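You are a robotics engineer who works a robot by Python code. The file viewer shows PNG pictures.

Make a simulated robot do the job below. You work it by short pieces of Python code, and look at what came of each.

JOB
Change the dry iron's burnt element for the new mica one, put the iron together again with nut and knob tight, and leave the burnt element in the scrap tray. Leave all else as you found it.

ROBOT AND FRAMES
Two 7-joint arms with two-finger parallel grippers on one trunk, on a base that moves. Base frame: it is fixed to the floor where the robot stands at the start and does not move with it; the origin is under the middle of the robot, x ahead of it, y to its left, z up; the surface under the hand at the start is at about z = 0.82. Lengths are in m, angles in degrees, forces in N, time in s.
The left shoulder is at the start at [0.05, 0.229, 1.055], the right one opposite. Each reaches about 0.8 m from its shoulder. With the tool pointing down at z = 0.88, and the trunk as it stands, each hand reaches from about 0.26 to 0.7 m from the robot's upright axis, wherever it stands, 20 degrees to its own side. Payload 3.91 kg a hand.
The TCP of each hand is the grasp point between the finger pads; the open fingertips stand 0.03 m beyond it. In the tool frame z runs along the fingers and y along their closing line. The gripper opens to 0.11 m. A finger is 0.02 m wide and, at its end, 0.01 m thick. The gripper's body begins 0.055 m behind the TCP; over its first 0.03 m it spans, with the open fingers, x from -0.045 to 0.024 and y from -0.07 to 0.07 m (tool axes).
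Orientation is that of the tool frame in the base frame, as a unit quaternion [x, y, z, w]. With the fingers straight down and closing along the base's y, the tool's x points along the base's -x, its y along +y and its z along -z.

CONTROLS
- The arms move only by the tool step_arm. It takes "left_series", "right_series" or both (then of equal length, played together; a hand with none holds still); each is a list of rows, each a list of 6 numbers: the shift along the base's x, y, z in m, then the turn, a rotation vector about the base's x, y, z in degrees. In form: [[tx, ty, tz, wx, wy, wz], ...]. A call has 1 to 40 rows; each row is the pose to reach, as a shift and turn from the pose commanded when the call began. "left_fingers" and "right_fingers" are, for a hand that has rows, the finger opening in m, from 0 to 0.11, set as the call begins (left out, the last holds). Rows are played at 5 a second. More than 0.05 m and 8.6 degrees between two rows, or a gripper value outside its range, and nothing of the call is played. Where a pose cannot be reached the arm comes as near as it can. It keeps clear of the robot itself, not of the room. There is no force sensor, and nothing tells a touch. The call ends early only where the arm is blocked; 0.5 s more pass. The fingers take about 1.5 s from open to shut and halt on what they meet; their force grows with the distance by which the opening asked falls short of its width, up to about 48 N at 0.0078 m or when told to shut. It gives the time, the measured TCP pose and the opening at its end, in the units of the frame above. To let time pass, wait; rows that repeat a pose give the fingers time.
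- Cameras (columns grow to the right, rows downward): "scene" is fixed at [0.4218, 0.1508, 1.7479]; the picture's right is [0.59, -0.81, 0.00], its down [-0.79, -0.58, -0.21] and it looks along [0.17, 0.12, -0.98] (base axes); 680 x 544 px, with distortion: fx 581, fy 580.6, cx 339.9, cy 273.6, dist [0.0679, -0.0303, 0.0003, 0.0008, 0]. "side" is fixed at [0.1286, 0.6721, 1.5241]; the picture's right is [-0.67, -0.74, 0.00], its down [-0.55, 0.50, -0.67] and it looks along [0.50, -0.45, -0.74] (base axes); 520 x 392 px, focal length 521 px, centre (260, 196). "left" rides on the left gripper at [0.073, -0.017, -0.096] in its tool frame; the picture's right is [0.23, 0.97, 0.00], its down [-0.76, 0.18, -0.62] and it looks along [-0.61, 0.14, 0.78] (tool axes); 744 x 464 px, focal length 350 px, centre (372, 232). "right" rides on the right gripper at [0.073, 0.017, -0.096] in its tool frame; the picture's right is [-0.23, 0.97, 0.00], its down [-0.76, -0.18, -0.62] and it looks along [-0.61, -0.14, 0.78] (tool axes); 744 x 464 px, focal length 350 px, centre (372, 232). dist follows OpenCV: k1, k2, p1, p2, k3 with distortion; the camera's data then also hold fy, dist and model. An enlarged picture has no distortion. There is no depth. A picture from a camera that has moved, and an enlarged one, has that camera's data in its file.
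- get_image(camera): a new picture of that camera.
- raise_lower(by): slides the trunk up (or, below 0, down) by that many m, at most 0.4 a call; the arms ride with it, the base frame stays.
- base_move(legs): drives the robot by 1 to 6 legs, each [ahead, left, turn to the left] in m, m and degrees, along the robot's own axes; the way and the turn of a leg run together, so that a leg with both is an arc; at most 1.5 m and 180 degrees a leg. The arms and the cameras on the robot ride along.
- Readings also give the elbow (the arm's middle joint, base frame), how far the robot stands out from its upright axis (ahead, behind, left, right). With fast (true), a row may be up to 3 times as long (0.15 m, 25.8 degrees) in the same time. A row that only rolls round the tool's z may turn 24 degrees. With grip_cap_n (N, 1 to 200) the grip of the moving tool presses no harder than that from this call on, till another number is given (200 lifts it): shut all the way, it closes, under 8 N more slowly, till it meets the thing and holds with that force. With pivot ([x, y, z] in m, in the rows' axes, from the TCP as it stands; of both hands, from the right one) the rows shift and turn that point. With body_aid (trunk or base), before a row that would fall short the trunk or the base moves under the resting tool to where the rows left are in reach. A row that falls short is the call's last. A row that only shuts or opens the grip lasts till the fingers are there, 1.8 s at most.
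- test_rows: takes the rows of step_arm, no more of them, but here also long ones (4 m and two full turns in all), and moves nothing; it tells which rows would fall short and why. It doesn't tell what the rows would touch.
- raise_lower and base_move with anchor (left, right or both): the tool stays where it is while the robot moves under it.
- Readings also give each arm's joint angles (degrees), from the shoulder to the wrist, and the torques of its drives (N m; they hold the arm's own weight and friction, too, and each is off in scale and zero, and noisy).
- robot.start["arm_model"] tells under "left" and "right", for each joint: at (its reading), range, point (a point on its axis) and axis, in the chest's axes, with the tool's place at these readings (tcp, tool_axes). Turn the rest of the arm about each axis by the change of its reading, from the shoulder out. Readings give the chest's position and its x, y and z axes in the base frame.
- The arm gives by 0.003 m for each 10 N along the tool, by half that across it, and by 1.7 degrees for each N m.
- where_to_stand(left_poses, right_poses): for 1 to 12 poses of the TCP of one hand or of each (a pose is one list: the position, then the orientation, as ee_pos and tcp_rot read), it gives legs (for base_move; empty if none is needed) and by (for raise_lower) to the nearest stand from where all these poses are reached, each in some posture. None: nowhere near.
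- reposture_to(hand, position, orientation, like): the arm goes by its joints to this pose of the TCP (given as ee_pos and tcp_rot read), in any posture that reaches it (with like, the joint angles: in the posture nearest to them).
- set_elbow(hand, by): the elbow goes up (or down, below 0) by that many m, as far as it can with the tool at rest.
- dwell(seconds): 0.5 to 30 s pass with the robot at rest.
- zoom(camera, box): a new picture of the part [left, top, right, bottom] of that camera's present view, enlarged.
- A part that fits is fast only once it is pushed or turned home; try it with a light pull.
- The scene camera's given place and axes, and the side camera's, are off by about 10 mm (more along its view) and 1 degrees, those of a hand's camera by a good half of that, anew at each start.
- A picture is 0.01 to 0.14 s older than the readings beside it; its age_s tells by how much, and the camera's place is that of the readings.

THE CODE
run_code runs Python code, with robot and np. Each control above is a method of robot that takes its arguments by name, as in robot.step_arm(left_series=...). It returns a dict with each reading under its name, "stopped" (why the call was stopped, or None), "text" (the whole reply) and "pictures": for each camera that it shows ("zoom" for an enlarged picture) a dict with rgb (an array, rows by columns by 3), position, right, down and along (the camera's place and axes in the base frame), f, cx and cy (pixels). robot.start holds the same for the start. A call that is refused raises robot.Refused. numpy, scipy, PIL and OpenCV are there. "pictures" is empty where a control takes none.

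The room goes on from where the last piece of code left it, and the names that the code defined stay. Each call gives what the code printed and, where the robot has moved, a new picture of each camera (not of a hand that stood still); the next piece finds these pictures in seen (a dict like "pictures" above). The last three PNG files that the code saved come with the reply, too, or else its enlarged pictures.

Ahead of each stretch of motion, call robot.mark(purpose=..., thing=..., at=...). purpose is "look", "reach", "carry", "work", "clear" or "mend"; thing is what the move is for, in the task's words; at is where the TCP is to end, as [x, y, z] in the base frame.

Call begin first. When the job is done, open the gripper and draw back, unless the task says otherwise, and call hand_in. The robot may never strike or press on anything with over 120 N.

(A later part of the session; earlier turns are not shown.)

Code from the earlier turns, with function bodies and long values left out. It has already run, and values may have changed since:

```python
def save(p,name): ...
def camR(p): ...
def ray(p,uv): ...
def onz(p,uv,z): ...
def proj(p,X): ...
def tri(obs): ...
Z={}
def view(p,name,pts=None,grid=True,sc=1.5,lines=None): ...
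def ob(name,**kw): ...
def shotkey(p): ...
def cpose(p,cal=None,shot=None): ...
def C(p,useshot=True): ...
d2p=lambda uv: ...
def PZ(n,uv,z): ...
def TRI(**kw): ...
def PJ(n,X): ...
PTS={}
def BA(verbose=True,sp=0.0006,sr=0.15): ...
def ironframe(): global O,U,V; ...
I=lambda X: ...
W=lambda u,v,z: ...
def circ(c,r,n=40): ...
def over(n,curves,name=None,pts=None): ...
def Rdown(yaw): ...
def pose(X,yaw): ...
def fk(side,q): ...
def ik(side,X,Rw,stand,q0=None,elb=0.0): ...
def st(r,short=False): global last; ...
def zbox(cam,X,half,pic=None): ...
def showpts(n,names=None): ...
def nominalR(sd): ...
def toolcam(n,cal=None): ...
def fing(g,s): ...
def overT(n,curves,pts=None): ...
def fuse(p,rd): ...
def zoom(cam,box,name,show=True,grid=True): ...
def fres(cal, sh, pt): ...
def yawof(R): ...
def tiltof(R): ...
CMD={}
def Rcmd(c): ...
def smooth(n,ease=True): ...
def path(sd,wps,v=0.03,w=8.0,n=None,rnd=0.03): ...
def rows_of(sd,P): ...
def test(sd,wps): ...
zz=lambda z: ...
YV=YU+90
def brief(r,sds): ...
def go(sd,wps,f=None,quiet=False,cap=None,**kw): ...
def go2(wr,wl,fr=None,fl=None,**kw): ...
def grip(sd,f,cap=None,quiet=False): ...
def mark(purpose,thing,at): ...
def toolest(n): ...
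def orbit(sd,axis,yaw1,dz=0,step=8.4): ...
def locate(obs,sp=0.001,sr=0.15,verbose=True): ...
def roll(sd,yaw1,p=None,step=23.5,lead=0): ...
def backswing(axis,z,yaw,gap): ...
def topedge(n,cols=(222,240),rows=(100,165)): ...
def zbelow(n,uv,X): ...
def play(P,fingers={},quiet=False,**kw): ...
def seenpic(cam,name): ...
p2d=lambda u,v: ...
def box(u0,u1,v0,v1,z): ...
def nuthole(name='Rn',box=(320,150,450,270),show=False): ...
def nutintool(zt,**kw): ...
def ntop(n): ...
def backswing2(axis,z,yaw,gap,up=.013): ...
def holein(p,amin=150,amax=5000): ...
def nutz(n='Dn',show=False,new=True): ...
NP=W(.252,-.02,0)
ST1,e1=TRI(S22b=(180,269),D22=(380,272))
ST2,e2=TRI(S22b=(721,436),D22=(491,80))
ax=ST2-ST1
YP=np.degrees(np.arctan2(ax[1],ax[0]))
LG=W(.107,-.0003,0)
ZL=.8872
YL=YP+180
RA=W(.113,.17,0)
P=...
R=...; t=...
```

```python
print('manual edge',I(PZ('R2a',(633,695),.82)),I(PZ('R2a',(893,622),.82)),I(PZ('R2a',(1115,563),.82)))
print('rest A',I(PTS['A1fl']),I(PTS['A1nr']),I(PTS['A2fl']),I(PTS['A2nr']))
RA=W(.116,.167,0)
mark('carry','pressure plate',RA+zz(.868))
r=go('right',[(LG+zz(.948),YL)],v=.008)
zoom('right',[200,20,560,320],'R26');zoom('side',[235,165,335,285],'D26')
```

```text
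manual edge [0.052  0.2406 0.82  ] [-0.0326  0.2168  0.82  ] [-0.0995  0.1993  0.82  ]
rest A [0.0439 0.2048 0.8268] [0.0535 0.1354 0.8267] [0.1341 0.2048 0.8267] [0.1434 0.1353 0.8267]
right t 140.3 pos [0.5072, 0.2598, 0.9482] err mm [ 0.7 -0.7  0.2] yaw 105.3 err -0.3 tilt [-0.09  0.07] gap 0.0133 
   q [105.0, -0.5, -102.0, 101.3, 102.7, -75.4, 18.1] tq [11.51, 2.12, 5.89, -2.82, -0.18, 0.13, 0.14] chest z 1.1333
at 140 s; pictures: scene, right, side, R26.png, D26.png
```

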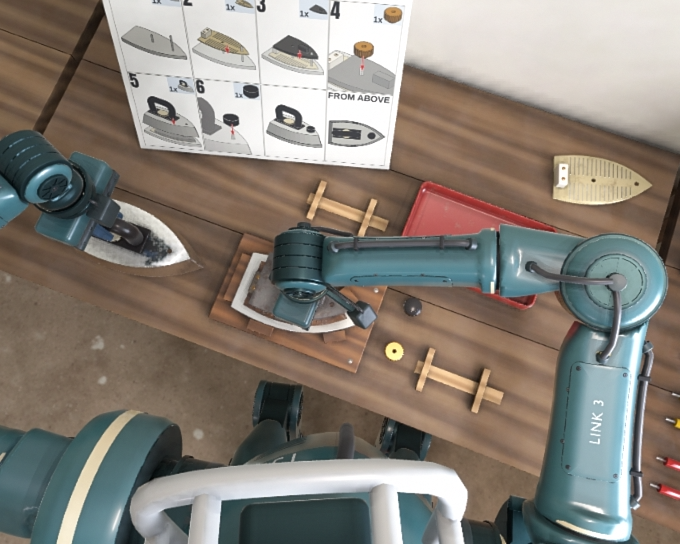

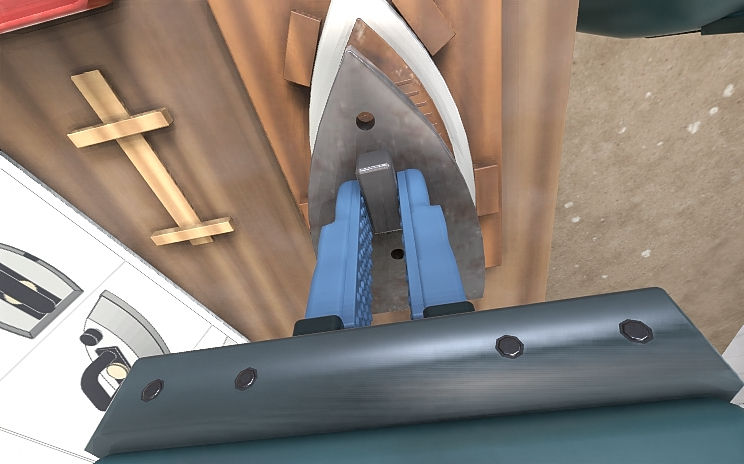

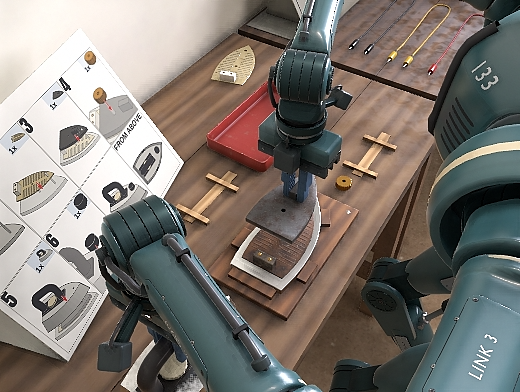

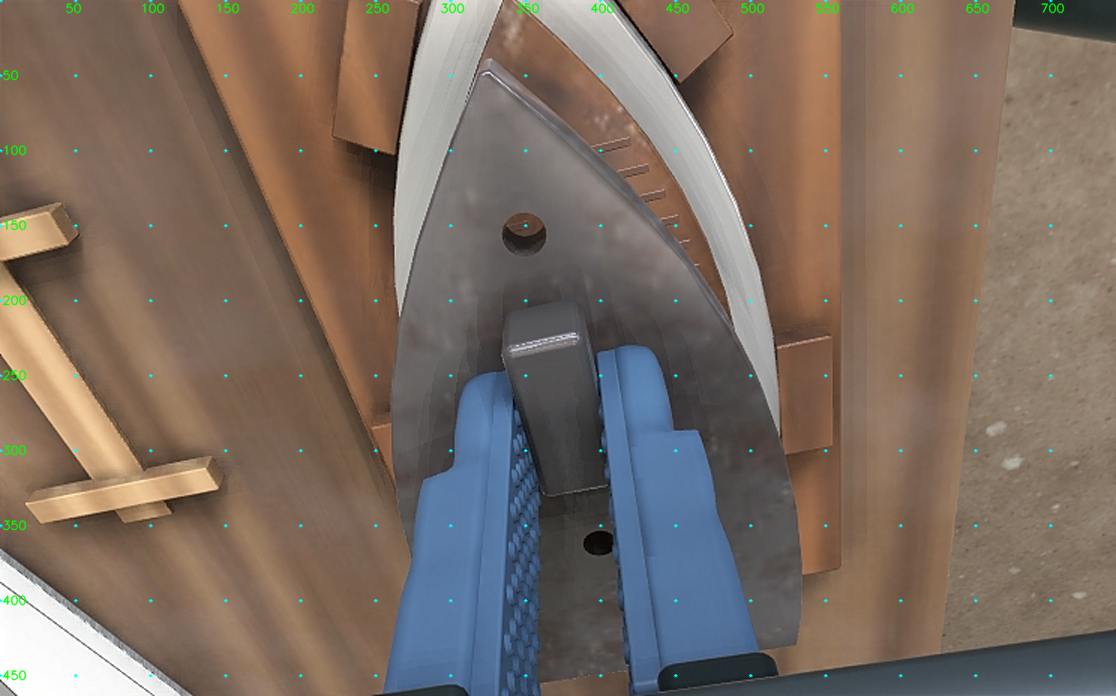

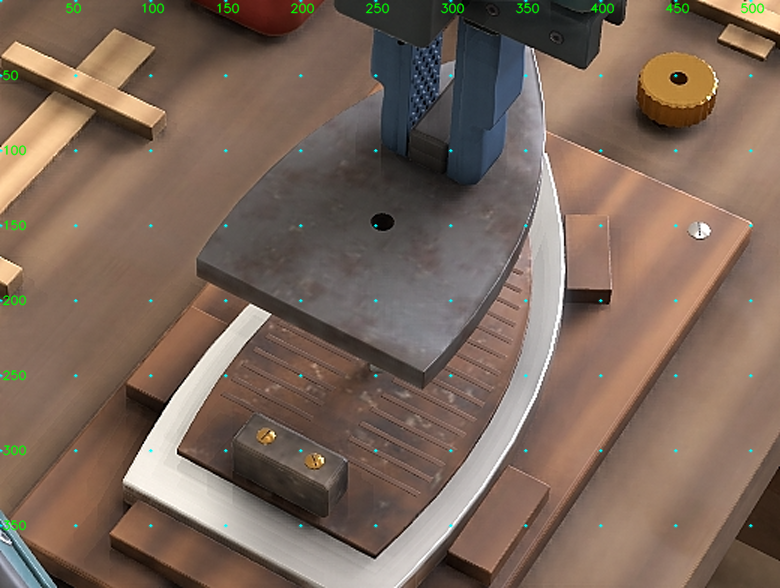

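```python
r=go('right',[(W(.11,.05,.956),YL),(RA+zz(.94),YL),(RA+zz(.876),YL)],v=.024,rnd=.035)
r=go('right',[(RA+zz(.8672),YL)],v=.004)
zoom('right',[200,20,560,320],'R27');zoom('side',[165,150,275,245],'D27')
```

```text
right t 143.2 pos [0.6717, 0.2951, 0.8744] err mm [ 1.5 -1.2 -1.6] yaw 105.3 err -0.3 tilt [-0.09  0.07] gap 0.0133 
   q [93.7, -0.1, -109.2, 69.2, 100.7, -73.3, -13.5] tq [14.8, -0.08, 5.51, -1.78, -0.18, 0.16, 0.15] chest z 1.1329
right t 144.0 pos [0.6703, 0.2949, 0.8674] err mm [ 0.1 -1.4  0.2] yaw 105.3 err -0.3 tilt [-0.18  0.14] gap 0.0133 
   q [92.9, -0.5, -109.5, 68.7, 100.2, -73.0, -13.5] tq [13.03, 0.01, 4.37, -2.46, -0.17, 0.2, 0.08] chest z 1.1329
at 144 s; pictures: scene, right, side, R27.png, D27.png
```

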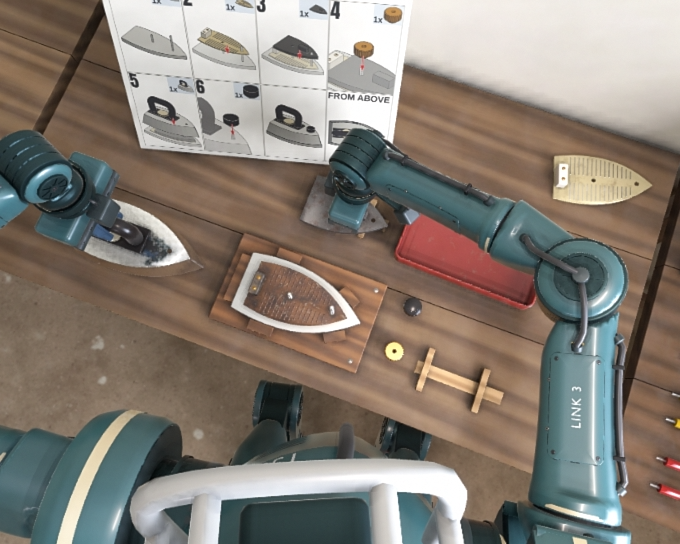

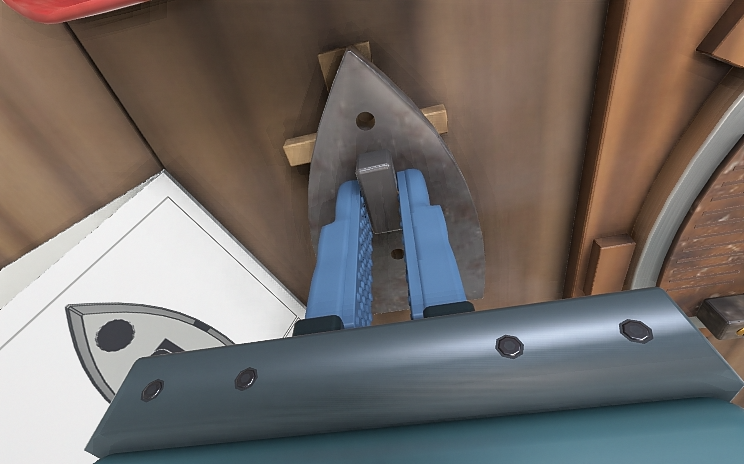

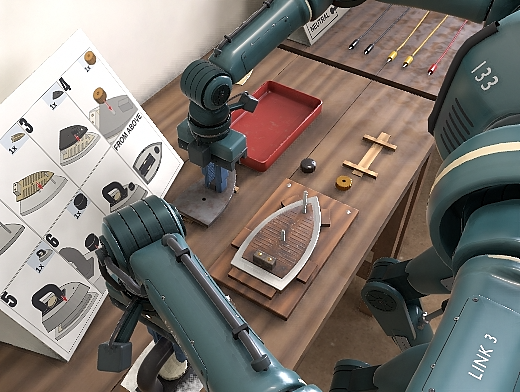

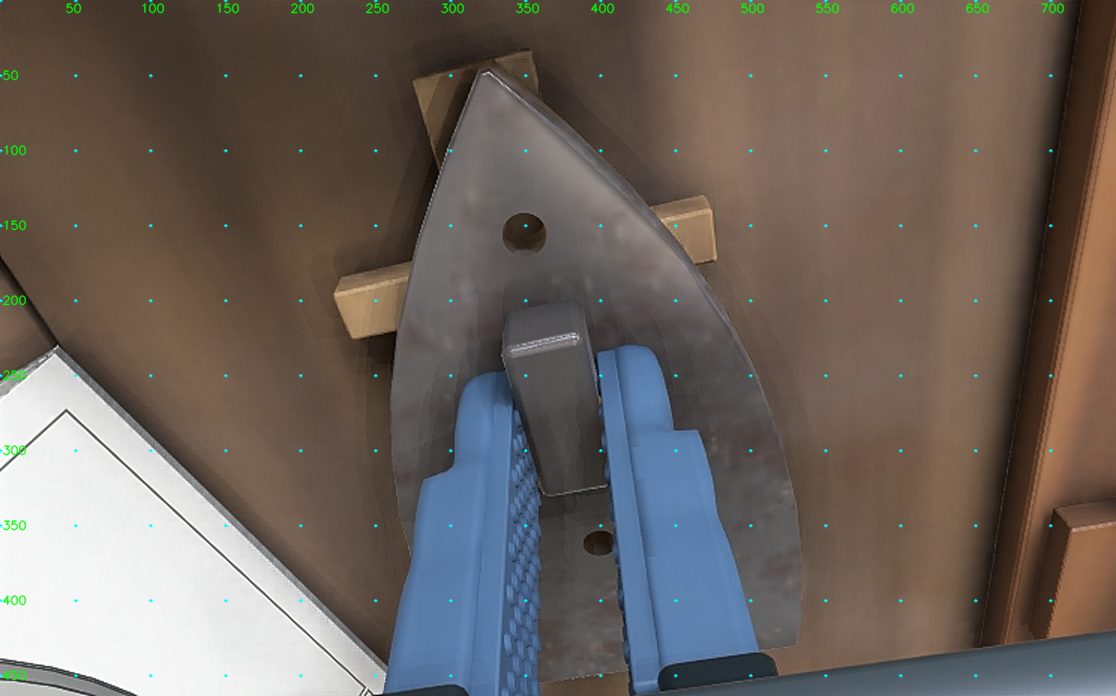

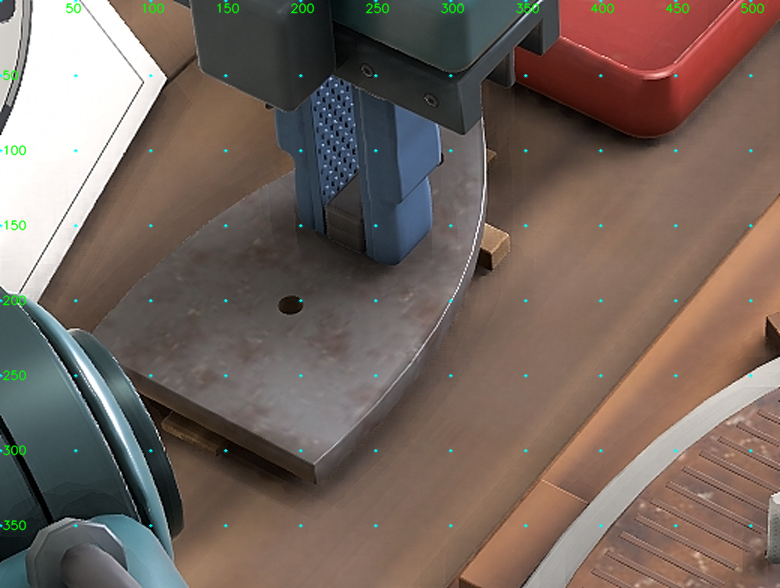

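```python
mark('clear','pressure plate',RA+zz(.92))
r=grip('right',.032,quiet=True)
zoom('right',[200,20,560,320],'R28');
zoom('scene',[222,235,372,345],'S28');zoom('side',[225,175,345,295],'D28')
```

```text
at 145 s; pictures: scene, right, side, R28.png, S28.png, D28.png
```

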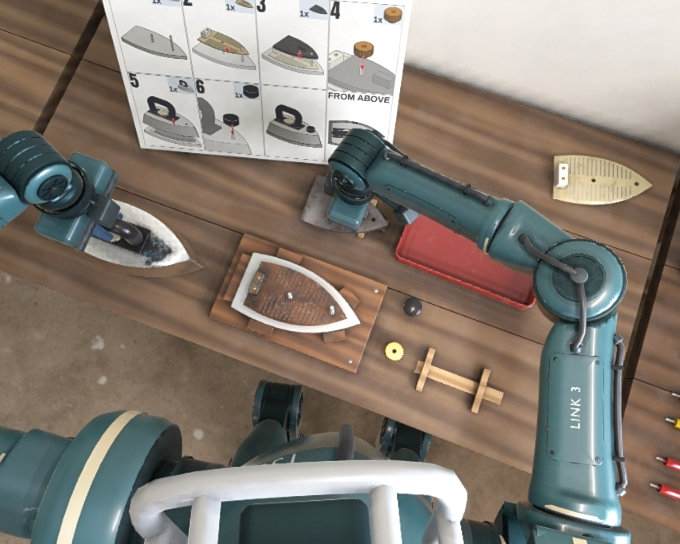

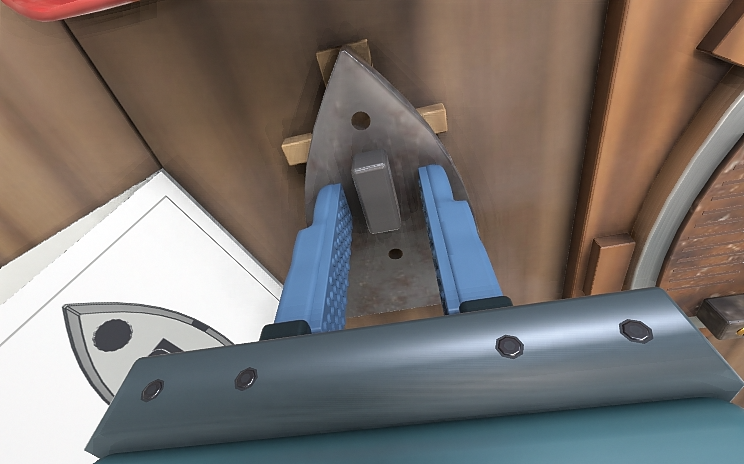

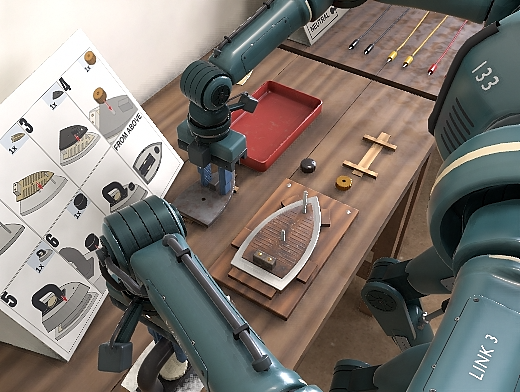

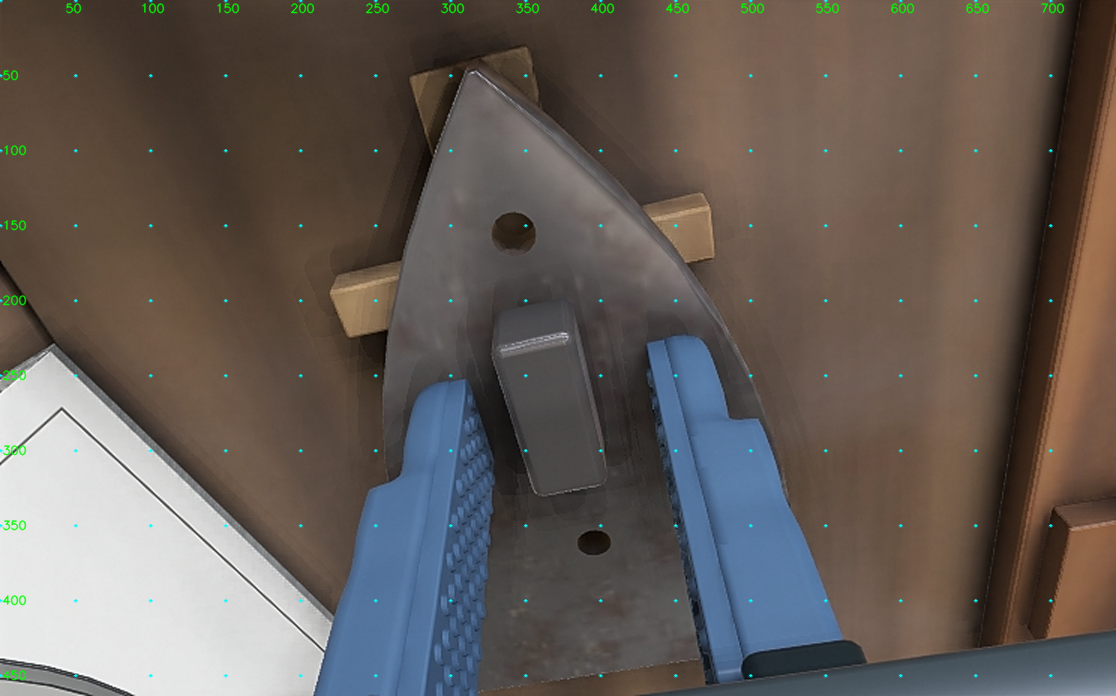

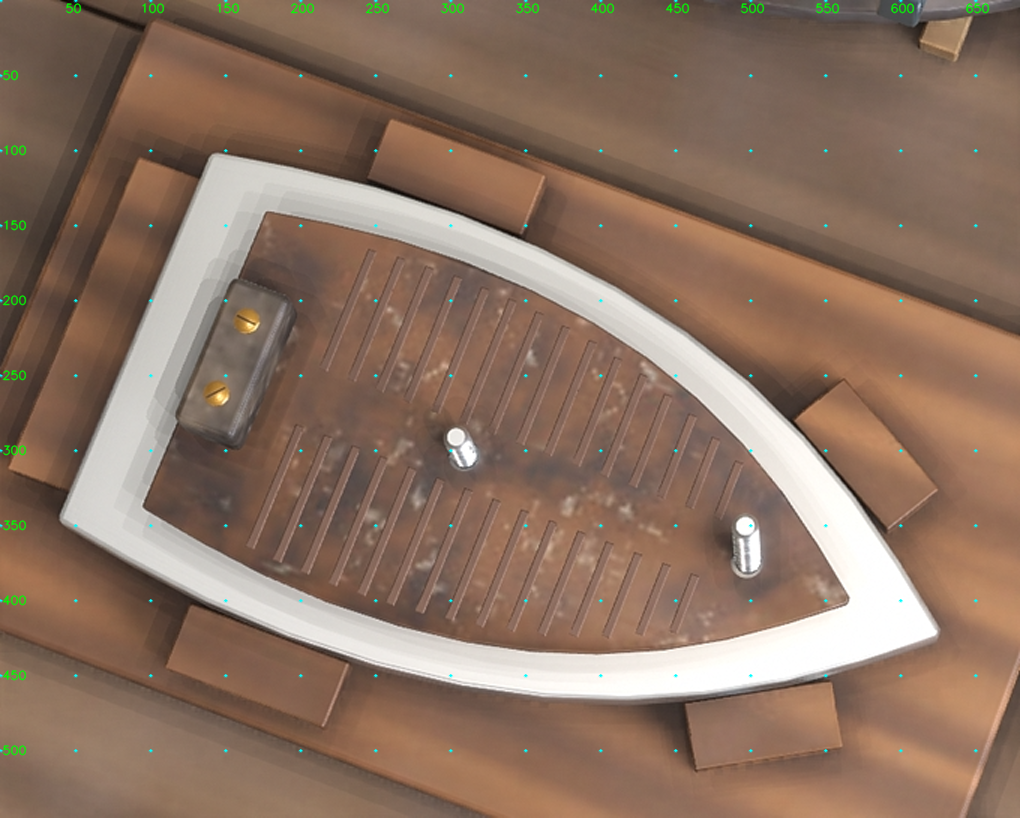

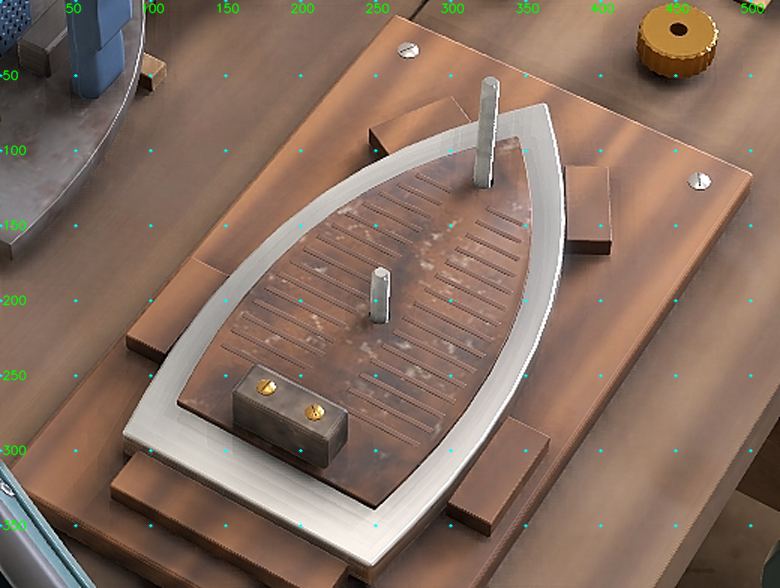

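```python
a,_=TRI(S28=(247,320),D28=(266,387));b,_=TRI(S28=(217,393),D28=(315,412));OB=(a+b)/2;print(OB,I(OB))
tipo=PZ('S28',(850,602),.8458);print(I(tipo),np.degrees(np.arctan2(*(tipo-OB)[1::-1])))
YO=np.degrees(np.arctan2(*(ST2-OB)[1::-1]))+90;print(YO)
OB[2]=0;ZO=.8778
mark('reach','burnt element (by its terminal block)',OB+zz(ZO))
P=path('right',[(RA+zz(.925),YL-12),(OB+zz(.93),YO+6),(OB+zz(.895),YO),(OB+zz(ZO),YO)],v=.022,w=8,rnd=.025);print(len(P))
r=play({'right':P},{'right':.032})
zoom('right',[90,60,590,300],'R29');showpts('R29')
```

```text
[0.4822 0.3488 0.8638] [ 0.0154 -0.0003  0.8638]
[ 0.1665 -0.0012  0.8458] -74.94949007405408
15.37927824316111
17
right t 148.6 pos [0.4812, 0.3472, 0.8775] err mm [-1.  -1.6 -0.3] yaw 15.4 err 0.1 tilt [0. 0.] gap 0.0318 
   q [100.1, -19.7, -111.2, 77.6, 105.5, -68.5, 101.4] tq [9.52, 2.96, 3.7, -2.19, -0.21, 0.15, 0.14] chest z 1.129
R29 {'bFL': (929, 541), 'bFR': (92, 669), 'sF': (100, 638), 'nb2': (288, 49), 'nb3': (329, 147), 'nb4': (550, 92), 'hbN': (875, 110), 'hbF': (886, 471), 'cTN': (735, 252), 'cTF': (794, 652), 'hp1': (729, 417), 'hp2': (105, 530), 'hp3': (233, 675), 'tN4': (19, 327), 'tF1': (215, 608), 'tF2': (76, 582), 'fb1': (685, 594), 'fb2': (539, 612)}
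at 149 s; pictures: scene, right, side, R29.png
```

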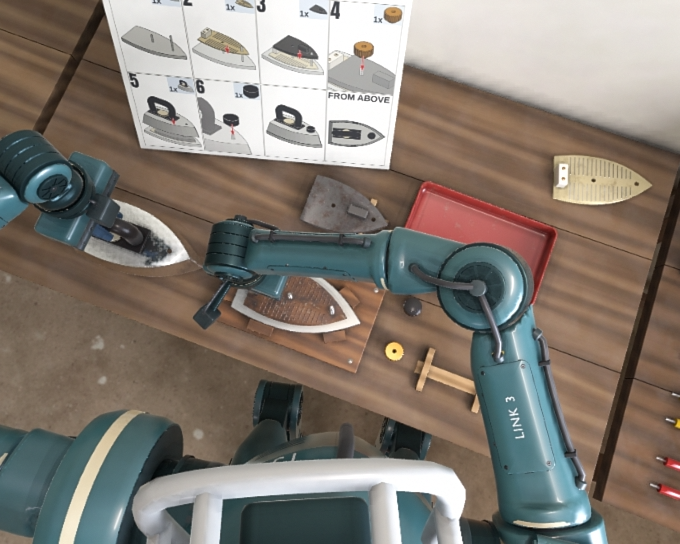

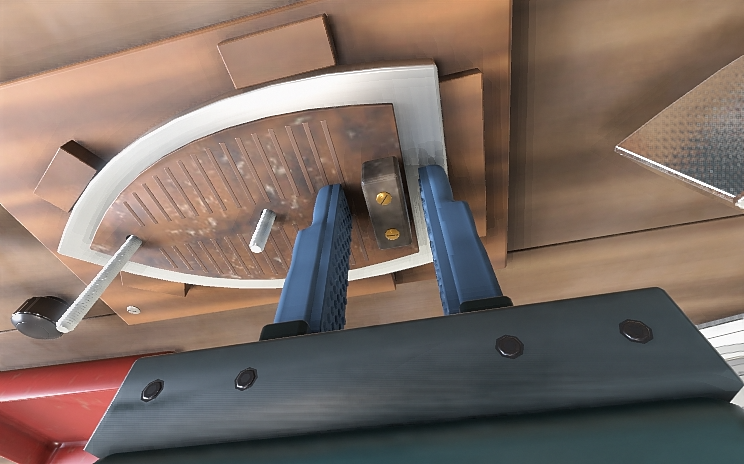

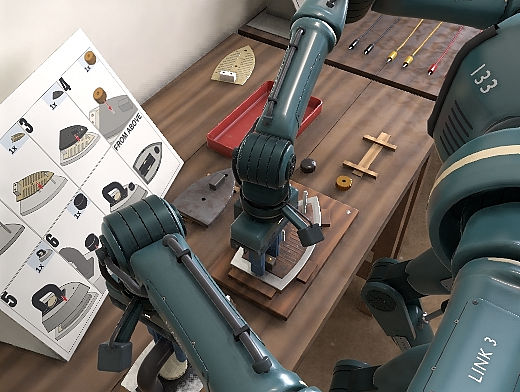

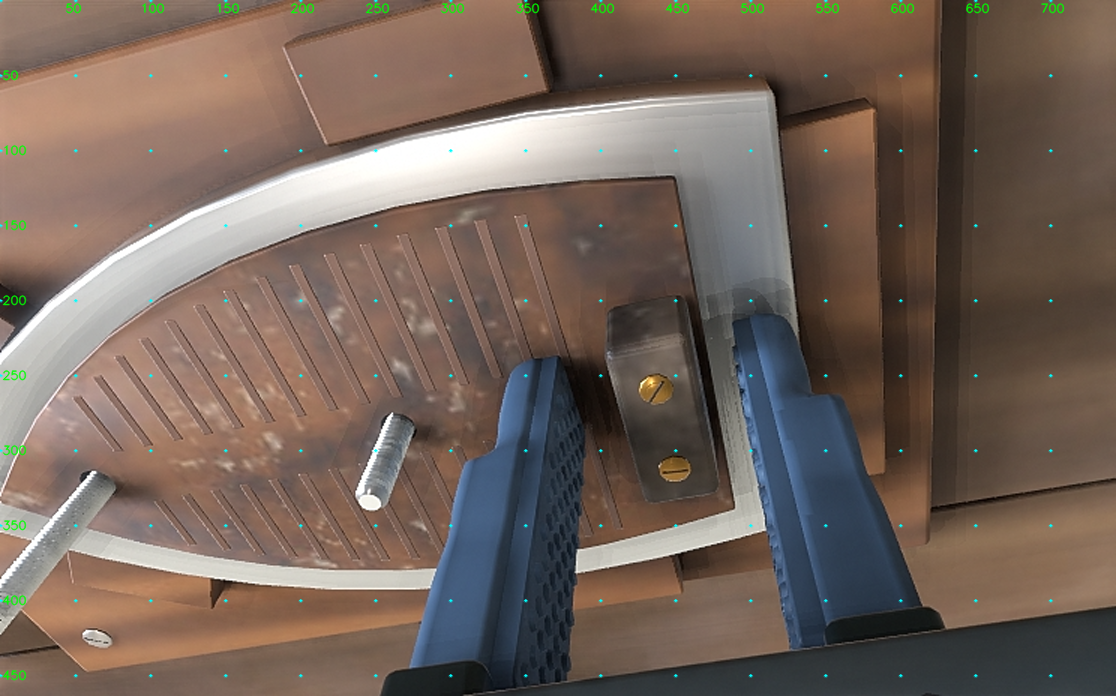

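```python
t,R=locate({'R29':{'bFL':(928,542),'bFR':(87,670),'sF':(97,638),'nb2':(284,48),'nb3':(326,146),'nb4':(550,92),'hbN':(874,109),'hbF':(885,473),'tF1':(212,608),'fb1':(683,594)}})
print(I(t),'screws',I(PZ('R29',(656,388),.8638)),I(PZ('R29',(675,468),.8638)),'stud1',I(PZ('R29',(371,502),ST1[2])))
CMD['right']['p']=t.copy();CMD['right']['yaw']=yawof(R)
r=play({'right':[np.r_[OB+zz(ZO),YO]]*5},{'right':0})
zoom('right',[0,60,500,380],'R30',False);zoom('side',[225,175,345,295],'D30',False);zoom('scene',[275,275,355,335],'S30',False)
TR=W(.252,.186,0)
mark('carry','burnt element',TR+zz(.86))
r=go('right',[(OB+zz(ZO+.03),YO)],v=.005)
zoom('right',[0,60,500,380],'R31');zoom('side',[225,175,345,295],'D31');zoom('scene',[275,275,355,335],'S31')
```

```text
tool [0.4821 0.347  0.877 ] yaw 15.56 [0.041  0.0149] res [ 0.  -0.2  0.7 -0.1 -0.3  0.1  0.5 -0.4  0.2  0.1 -1.  -0.3  0.1  0.5 -0.  -0.6  0.   0.1  0.1  0.8] vs cmd [-0.1 -1.8 -0.8]
[ 0.0171 -0.0009  0.877 ] screws [ 0.0155 -0.0101  0.8638] [0.0155 0.008  0.8638] stud1 [ 0.0705 -0.0009  0.8695]
right t 149.7 pos [0.4826, 0.3491, 0.8782] err mm [0.4 0.3 0.4] yaw 15.4 err -0.3 tilt [0. 0.] gap 0.0138 
   q [100.1, -19.9, -111.1, 77.1, 105.6, -68.7, 101.7] tq [9.49, 1.69, 3.83, -2.23, -0.09, 0.15, 0.08] chest z 1.129
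right t 151.6 pos [0.4828, 0.3503, 0.9081] err mm [0.6 1.5 0.3] yaw 15.4 err -0.3 tilt [0. 0.] gap 0.0138 
   q [102.6, -19.0, -107.7, 77.4, 107.2, -71.9, 101.2] tq [10.36, 3.02, 5.25, -3.39, -0.24, 0.59, 0.15] chest z 1.129
at 152 s; pictures: scene, right, side, R31.png, D31.png, S31.png
```

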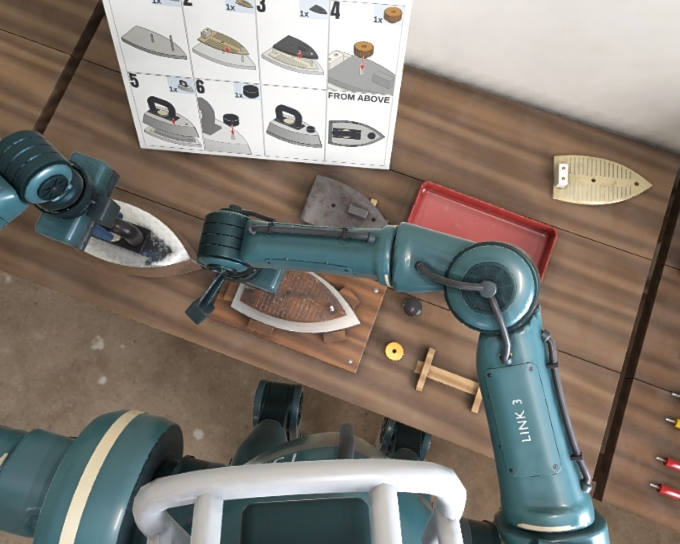

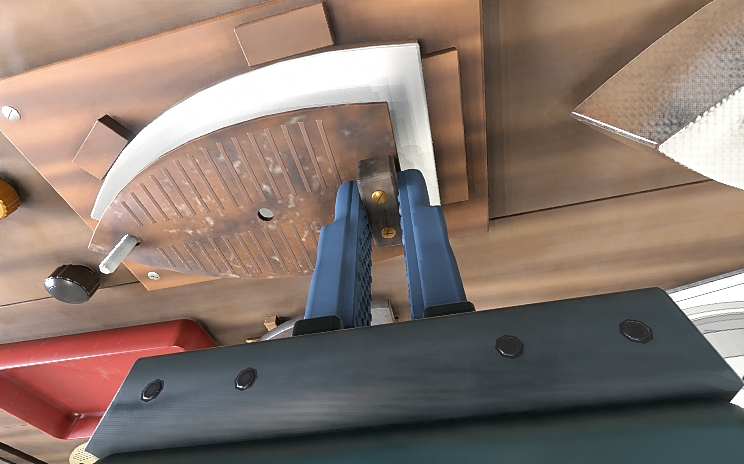

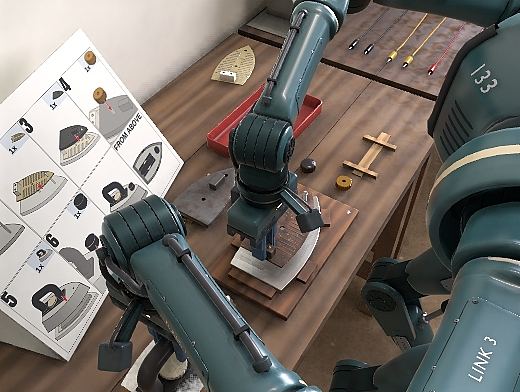

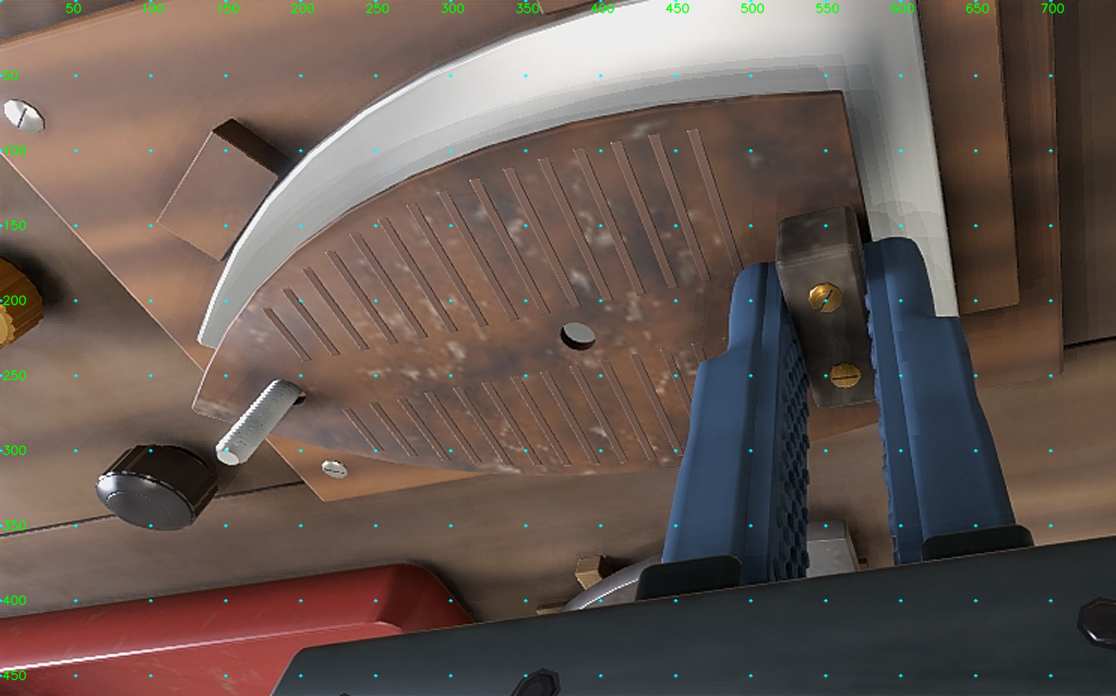

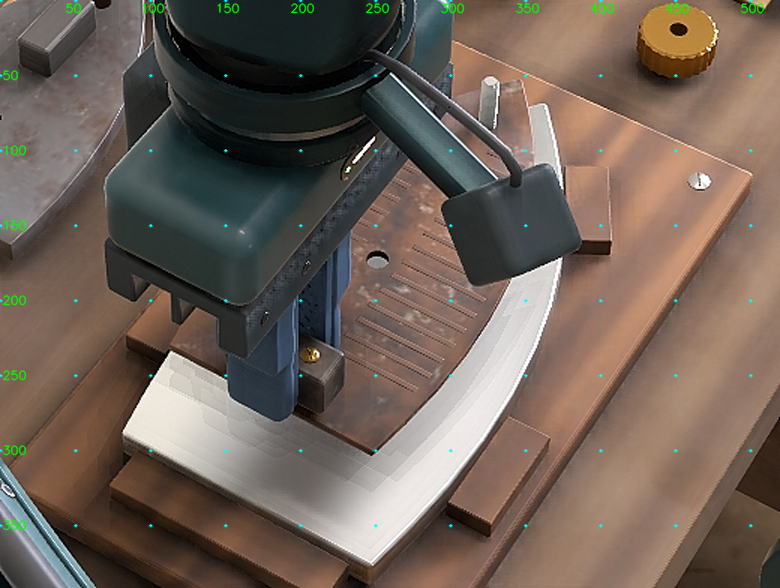

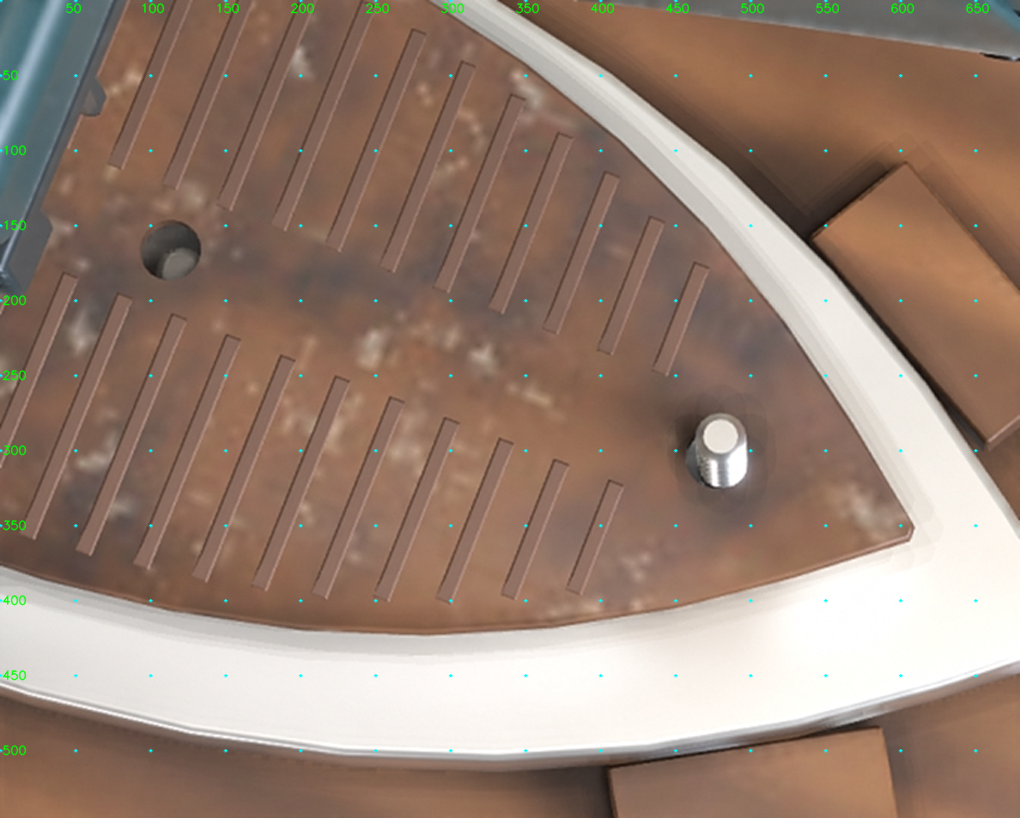

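```python
r=go('right',[(OB+U*.0008+zz(.92),YO),(OB+U*.0008+zz(.946),YO)],v=.008,rnd=0)
zoom('side',[225,155,345,295],'D32');zoom('scene',[385,170,570,320],'S32');
test('right',[(TR+zz(.95),YV),(TR+zz(.856),YV)])
```

```text
right t 153.3 pos [0.4825, 0.348, 0.9477] err mm [ 0.1 -0.1  1.7] yaw 15.4 err -0.3 tilt [-0.02  0.11] gap 0.0138 
   q [106.0, -17.7, -103.5, 78.0, 109.2, -75.8, 101.0] tq [9.56, 2.56, 4.29, -2.83, -0.06, -0.01, 0.07] chest z 1.129
every row is in reach
at 153 s; pictures: scene, right, side, D32.png, S32.png
```

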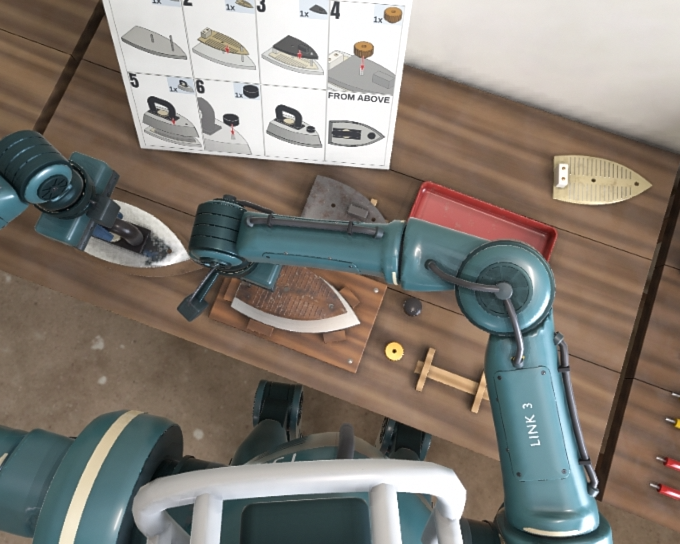

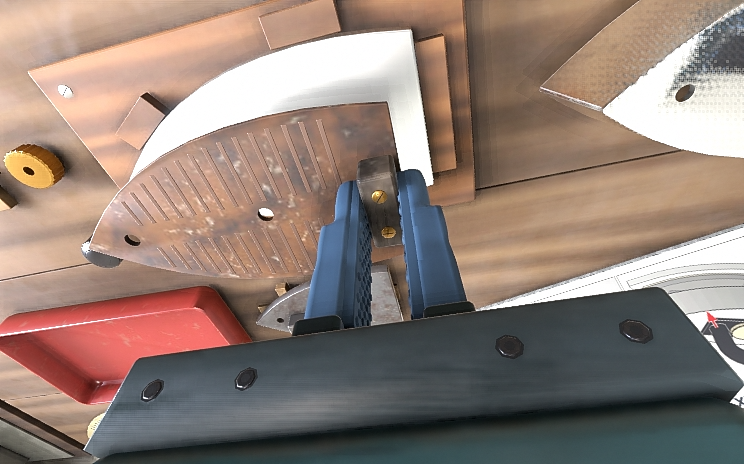

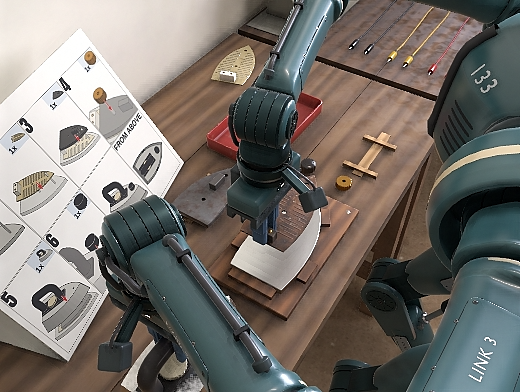

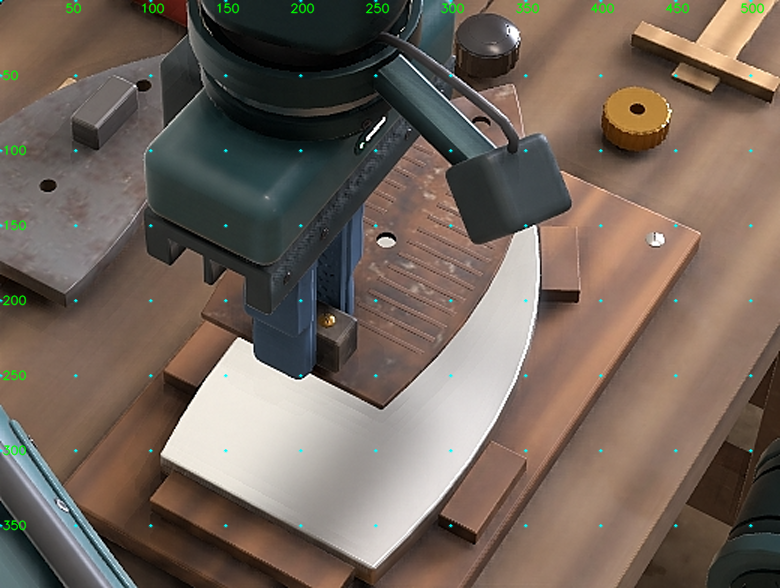

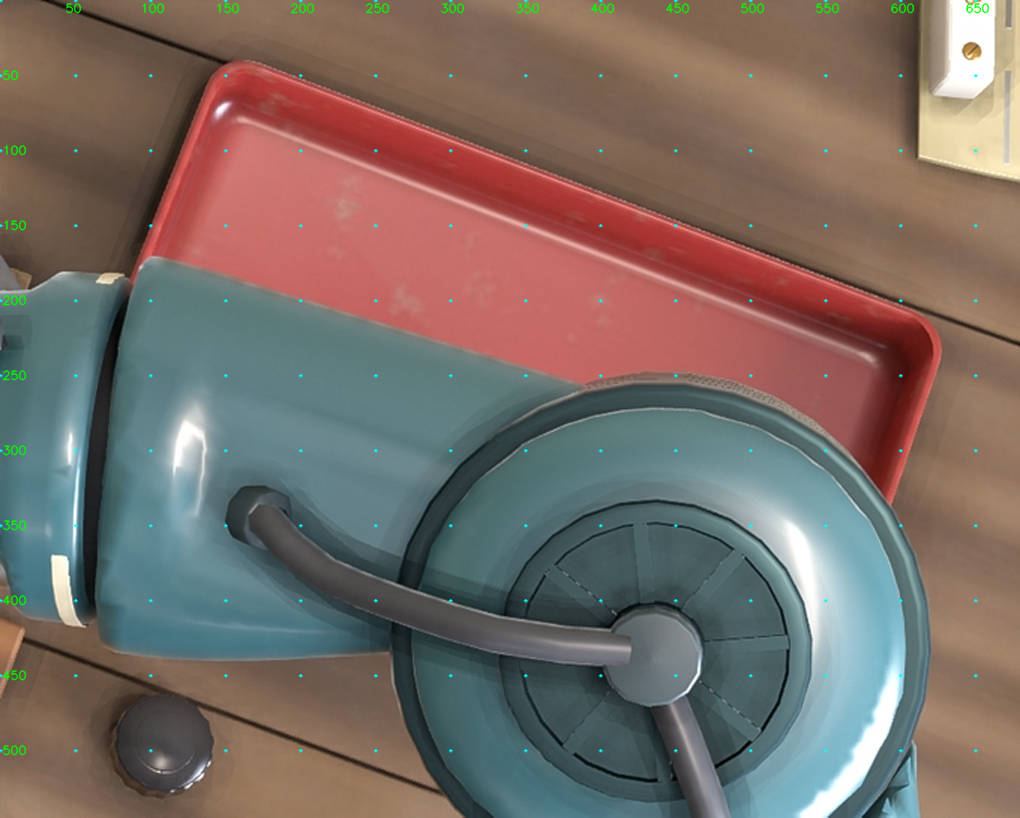

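```python
zoom('right',[60,80,440,310],'R32',False)
print('floor corners',I(PZ('S32',(235,118),.823)),I(PZ('S32',(885,352),.823)),'rim',I(PZ('S32',(175,165),.848)),I(PZ('S32',(918,440),.848)))
print('floor mark',TRI(S32=(405,298),Rf1=(787,275)),TRI(S32=(345,200),Rf1=(808,497)))
TR=W(.254,.186,0)
r=go('right',[(W(.1,.07,.955),YV),(TR+zz(.935),YV),(TR+zz(.868),YV)],v=.03,rnd=.04)
zoom('right',[0,60,560,380],'R33')
```

```text
floor corners [0.2153 0.2489 0.823 ] [0.424  0.2476 0.823 ] rim [0.2028 0.2187 0.848 ] [0.4345 0.2154 0.848 ]
floor mark (array([0.7991, 0.1516, 0.7149]), [array([-3.9, -5.1]), array([-7.6, -3.6])]) (array([0.7734, 0.179 , 0.8223]), [array([1.7, 2. ]), array([3.4, 1.4])])
right t 156.6 pos [0.7246, 0.1667, 0.8693] err mm [-0.6 -1.6  1.3] yaw 15.4 err -0.4 tilt [0. 0.] gap 0.0138 
   q [97.2, 22.8, -113.9, 88.8, 97.6, -69.2, 72.6] tq [12.63, -0.27, 3.91, -1.51, -0.11, 0.1, 0.1] chest z 1.1339
at 157 s; pictures: scene, right, side, R33.png
```

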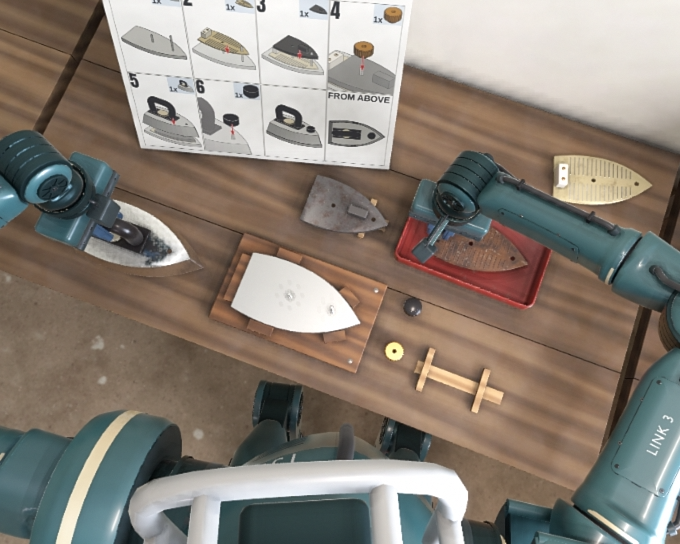

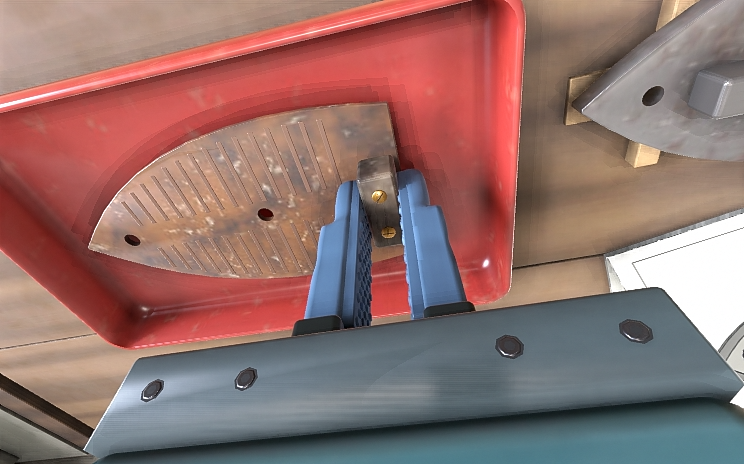

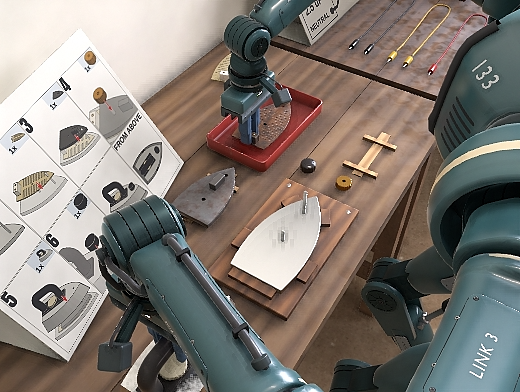

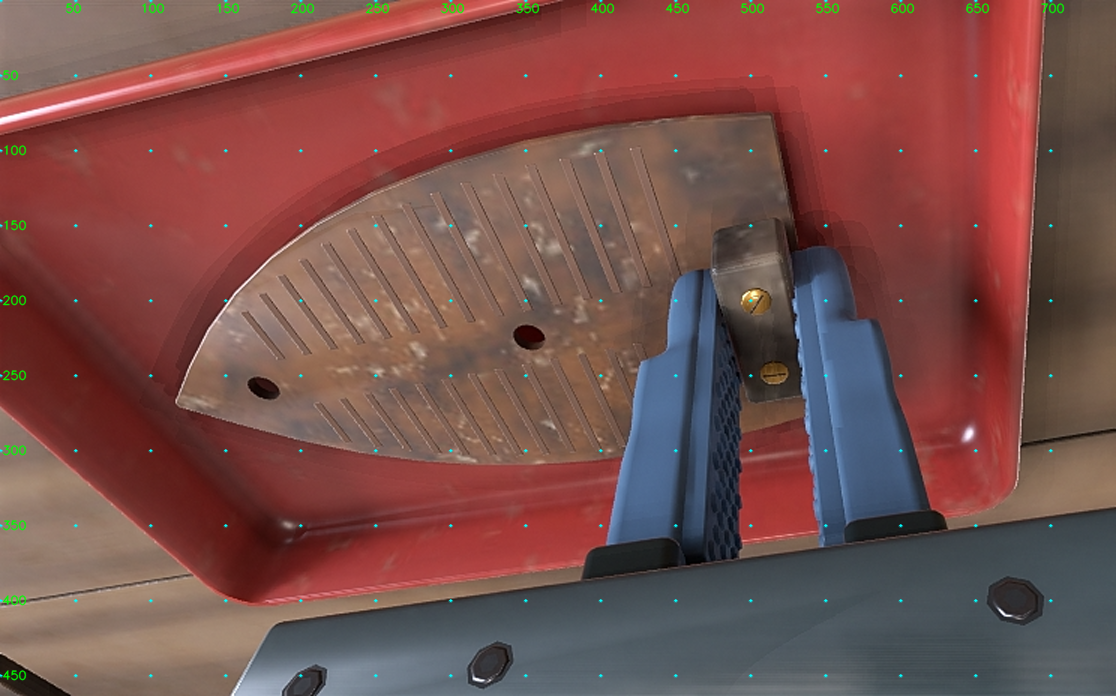

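```python
r=go('right',[(TR+zz(.8568),YV)],v=.004)
mark('clear','burnt element',TR+zz(.92))
r=grip('right',.03)
zoom('scene',[275,275,355,335],'S34');zoom('side',[260,180,325,255],'D34');zoom('scene',[295,165,400,245],'S34p')
```

```text
right t 157.7 pos [0.7235, 0.168, 0.8577] err mm [-1.7 -0.3  0.9] yaw 15.4 err -0.4 tilt [0. 0.] gap 0.0138 
   q [95.9, 22.1, -114.2, 88.0, 96.7, -68.3, 72.9] tq [11.33, -0.07, 3.77, -2.03, -0.27, 0.14, 0.18] chest z 1.1339
right t 158.5 pos [0.7244, 0.1685, 0.8564] err mm [-0.8  0.2 -0.4] yaw 15.4 err -0.4 tilt [0. 0.] gap 0.0296 
   q [96.9, 21.7, -115.5, 88.0, 97.7, -67.5, 72.8] tq [12.25, -0.35, 4.03, -1.12, -0.11, 0.06, 0.08] chest z 1.1333
at 159 s; pictures: scene, right, side, S34.png, D34.png, S34p.png
```

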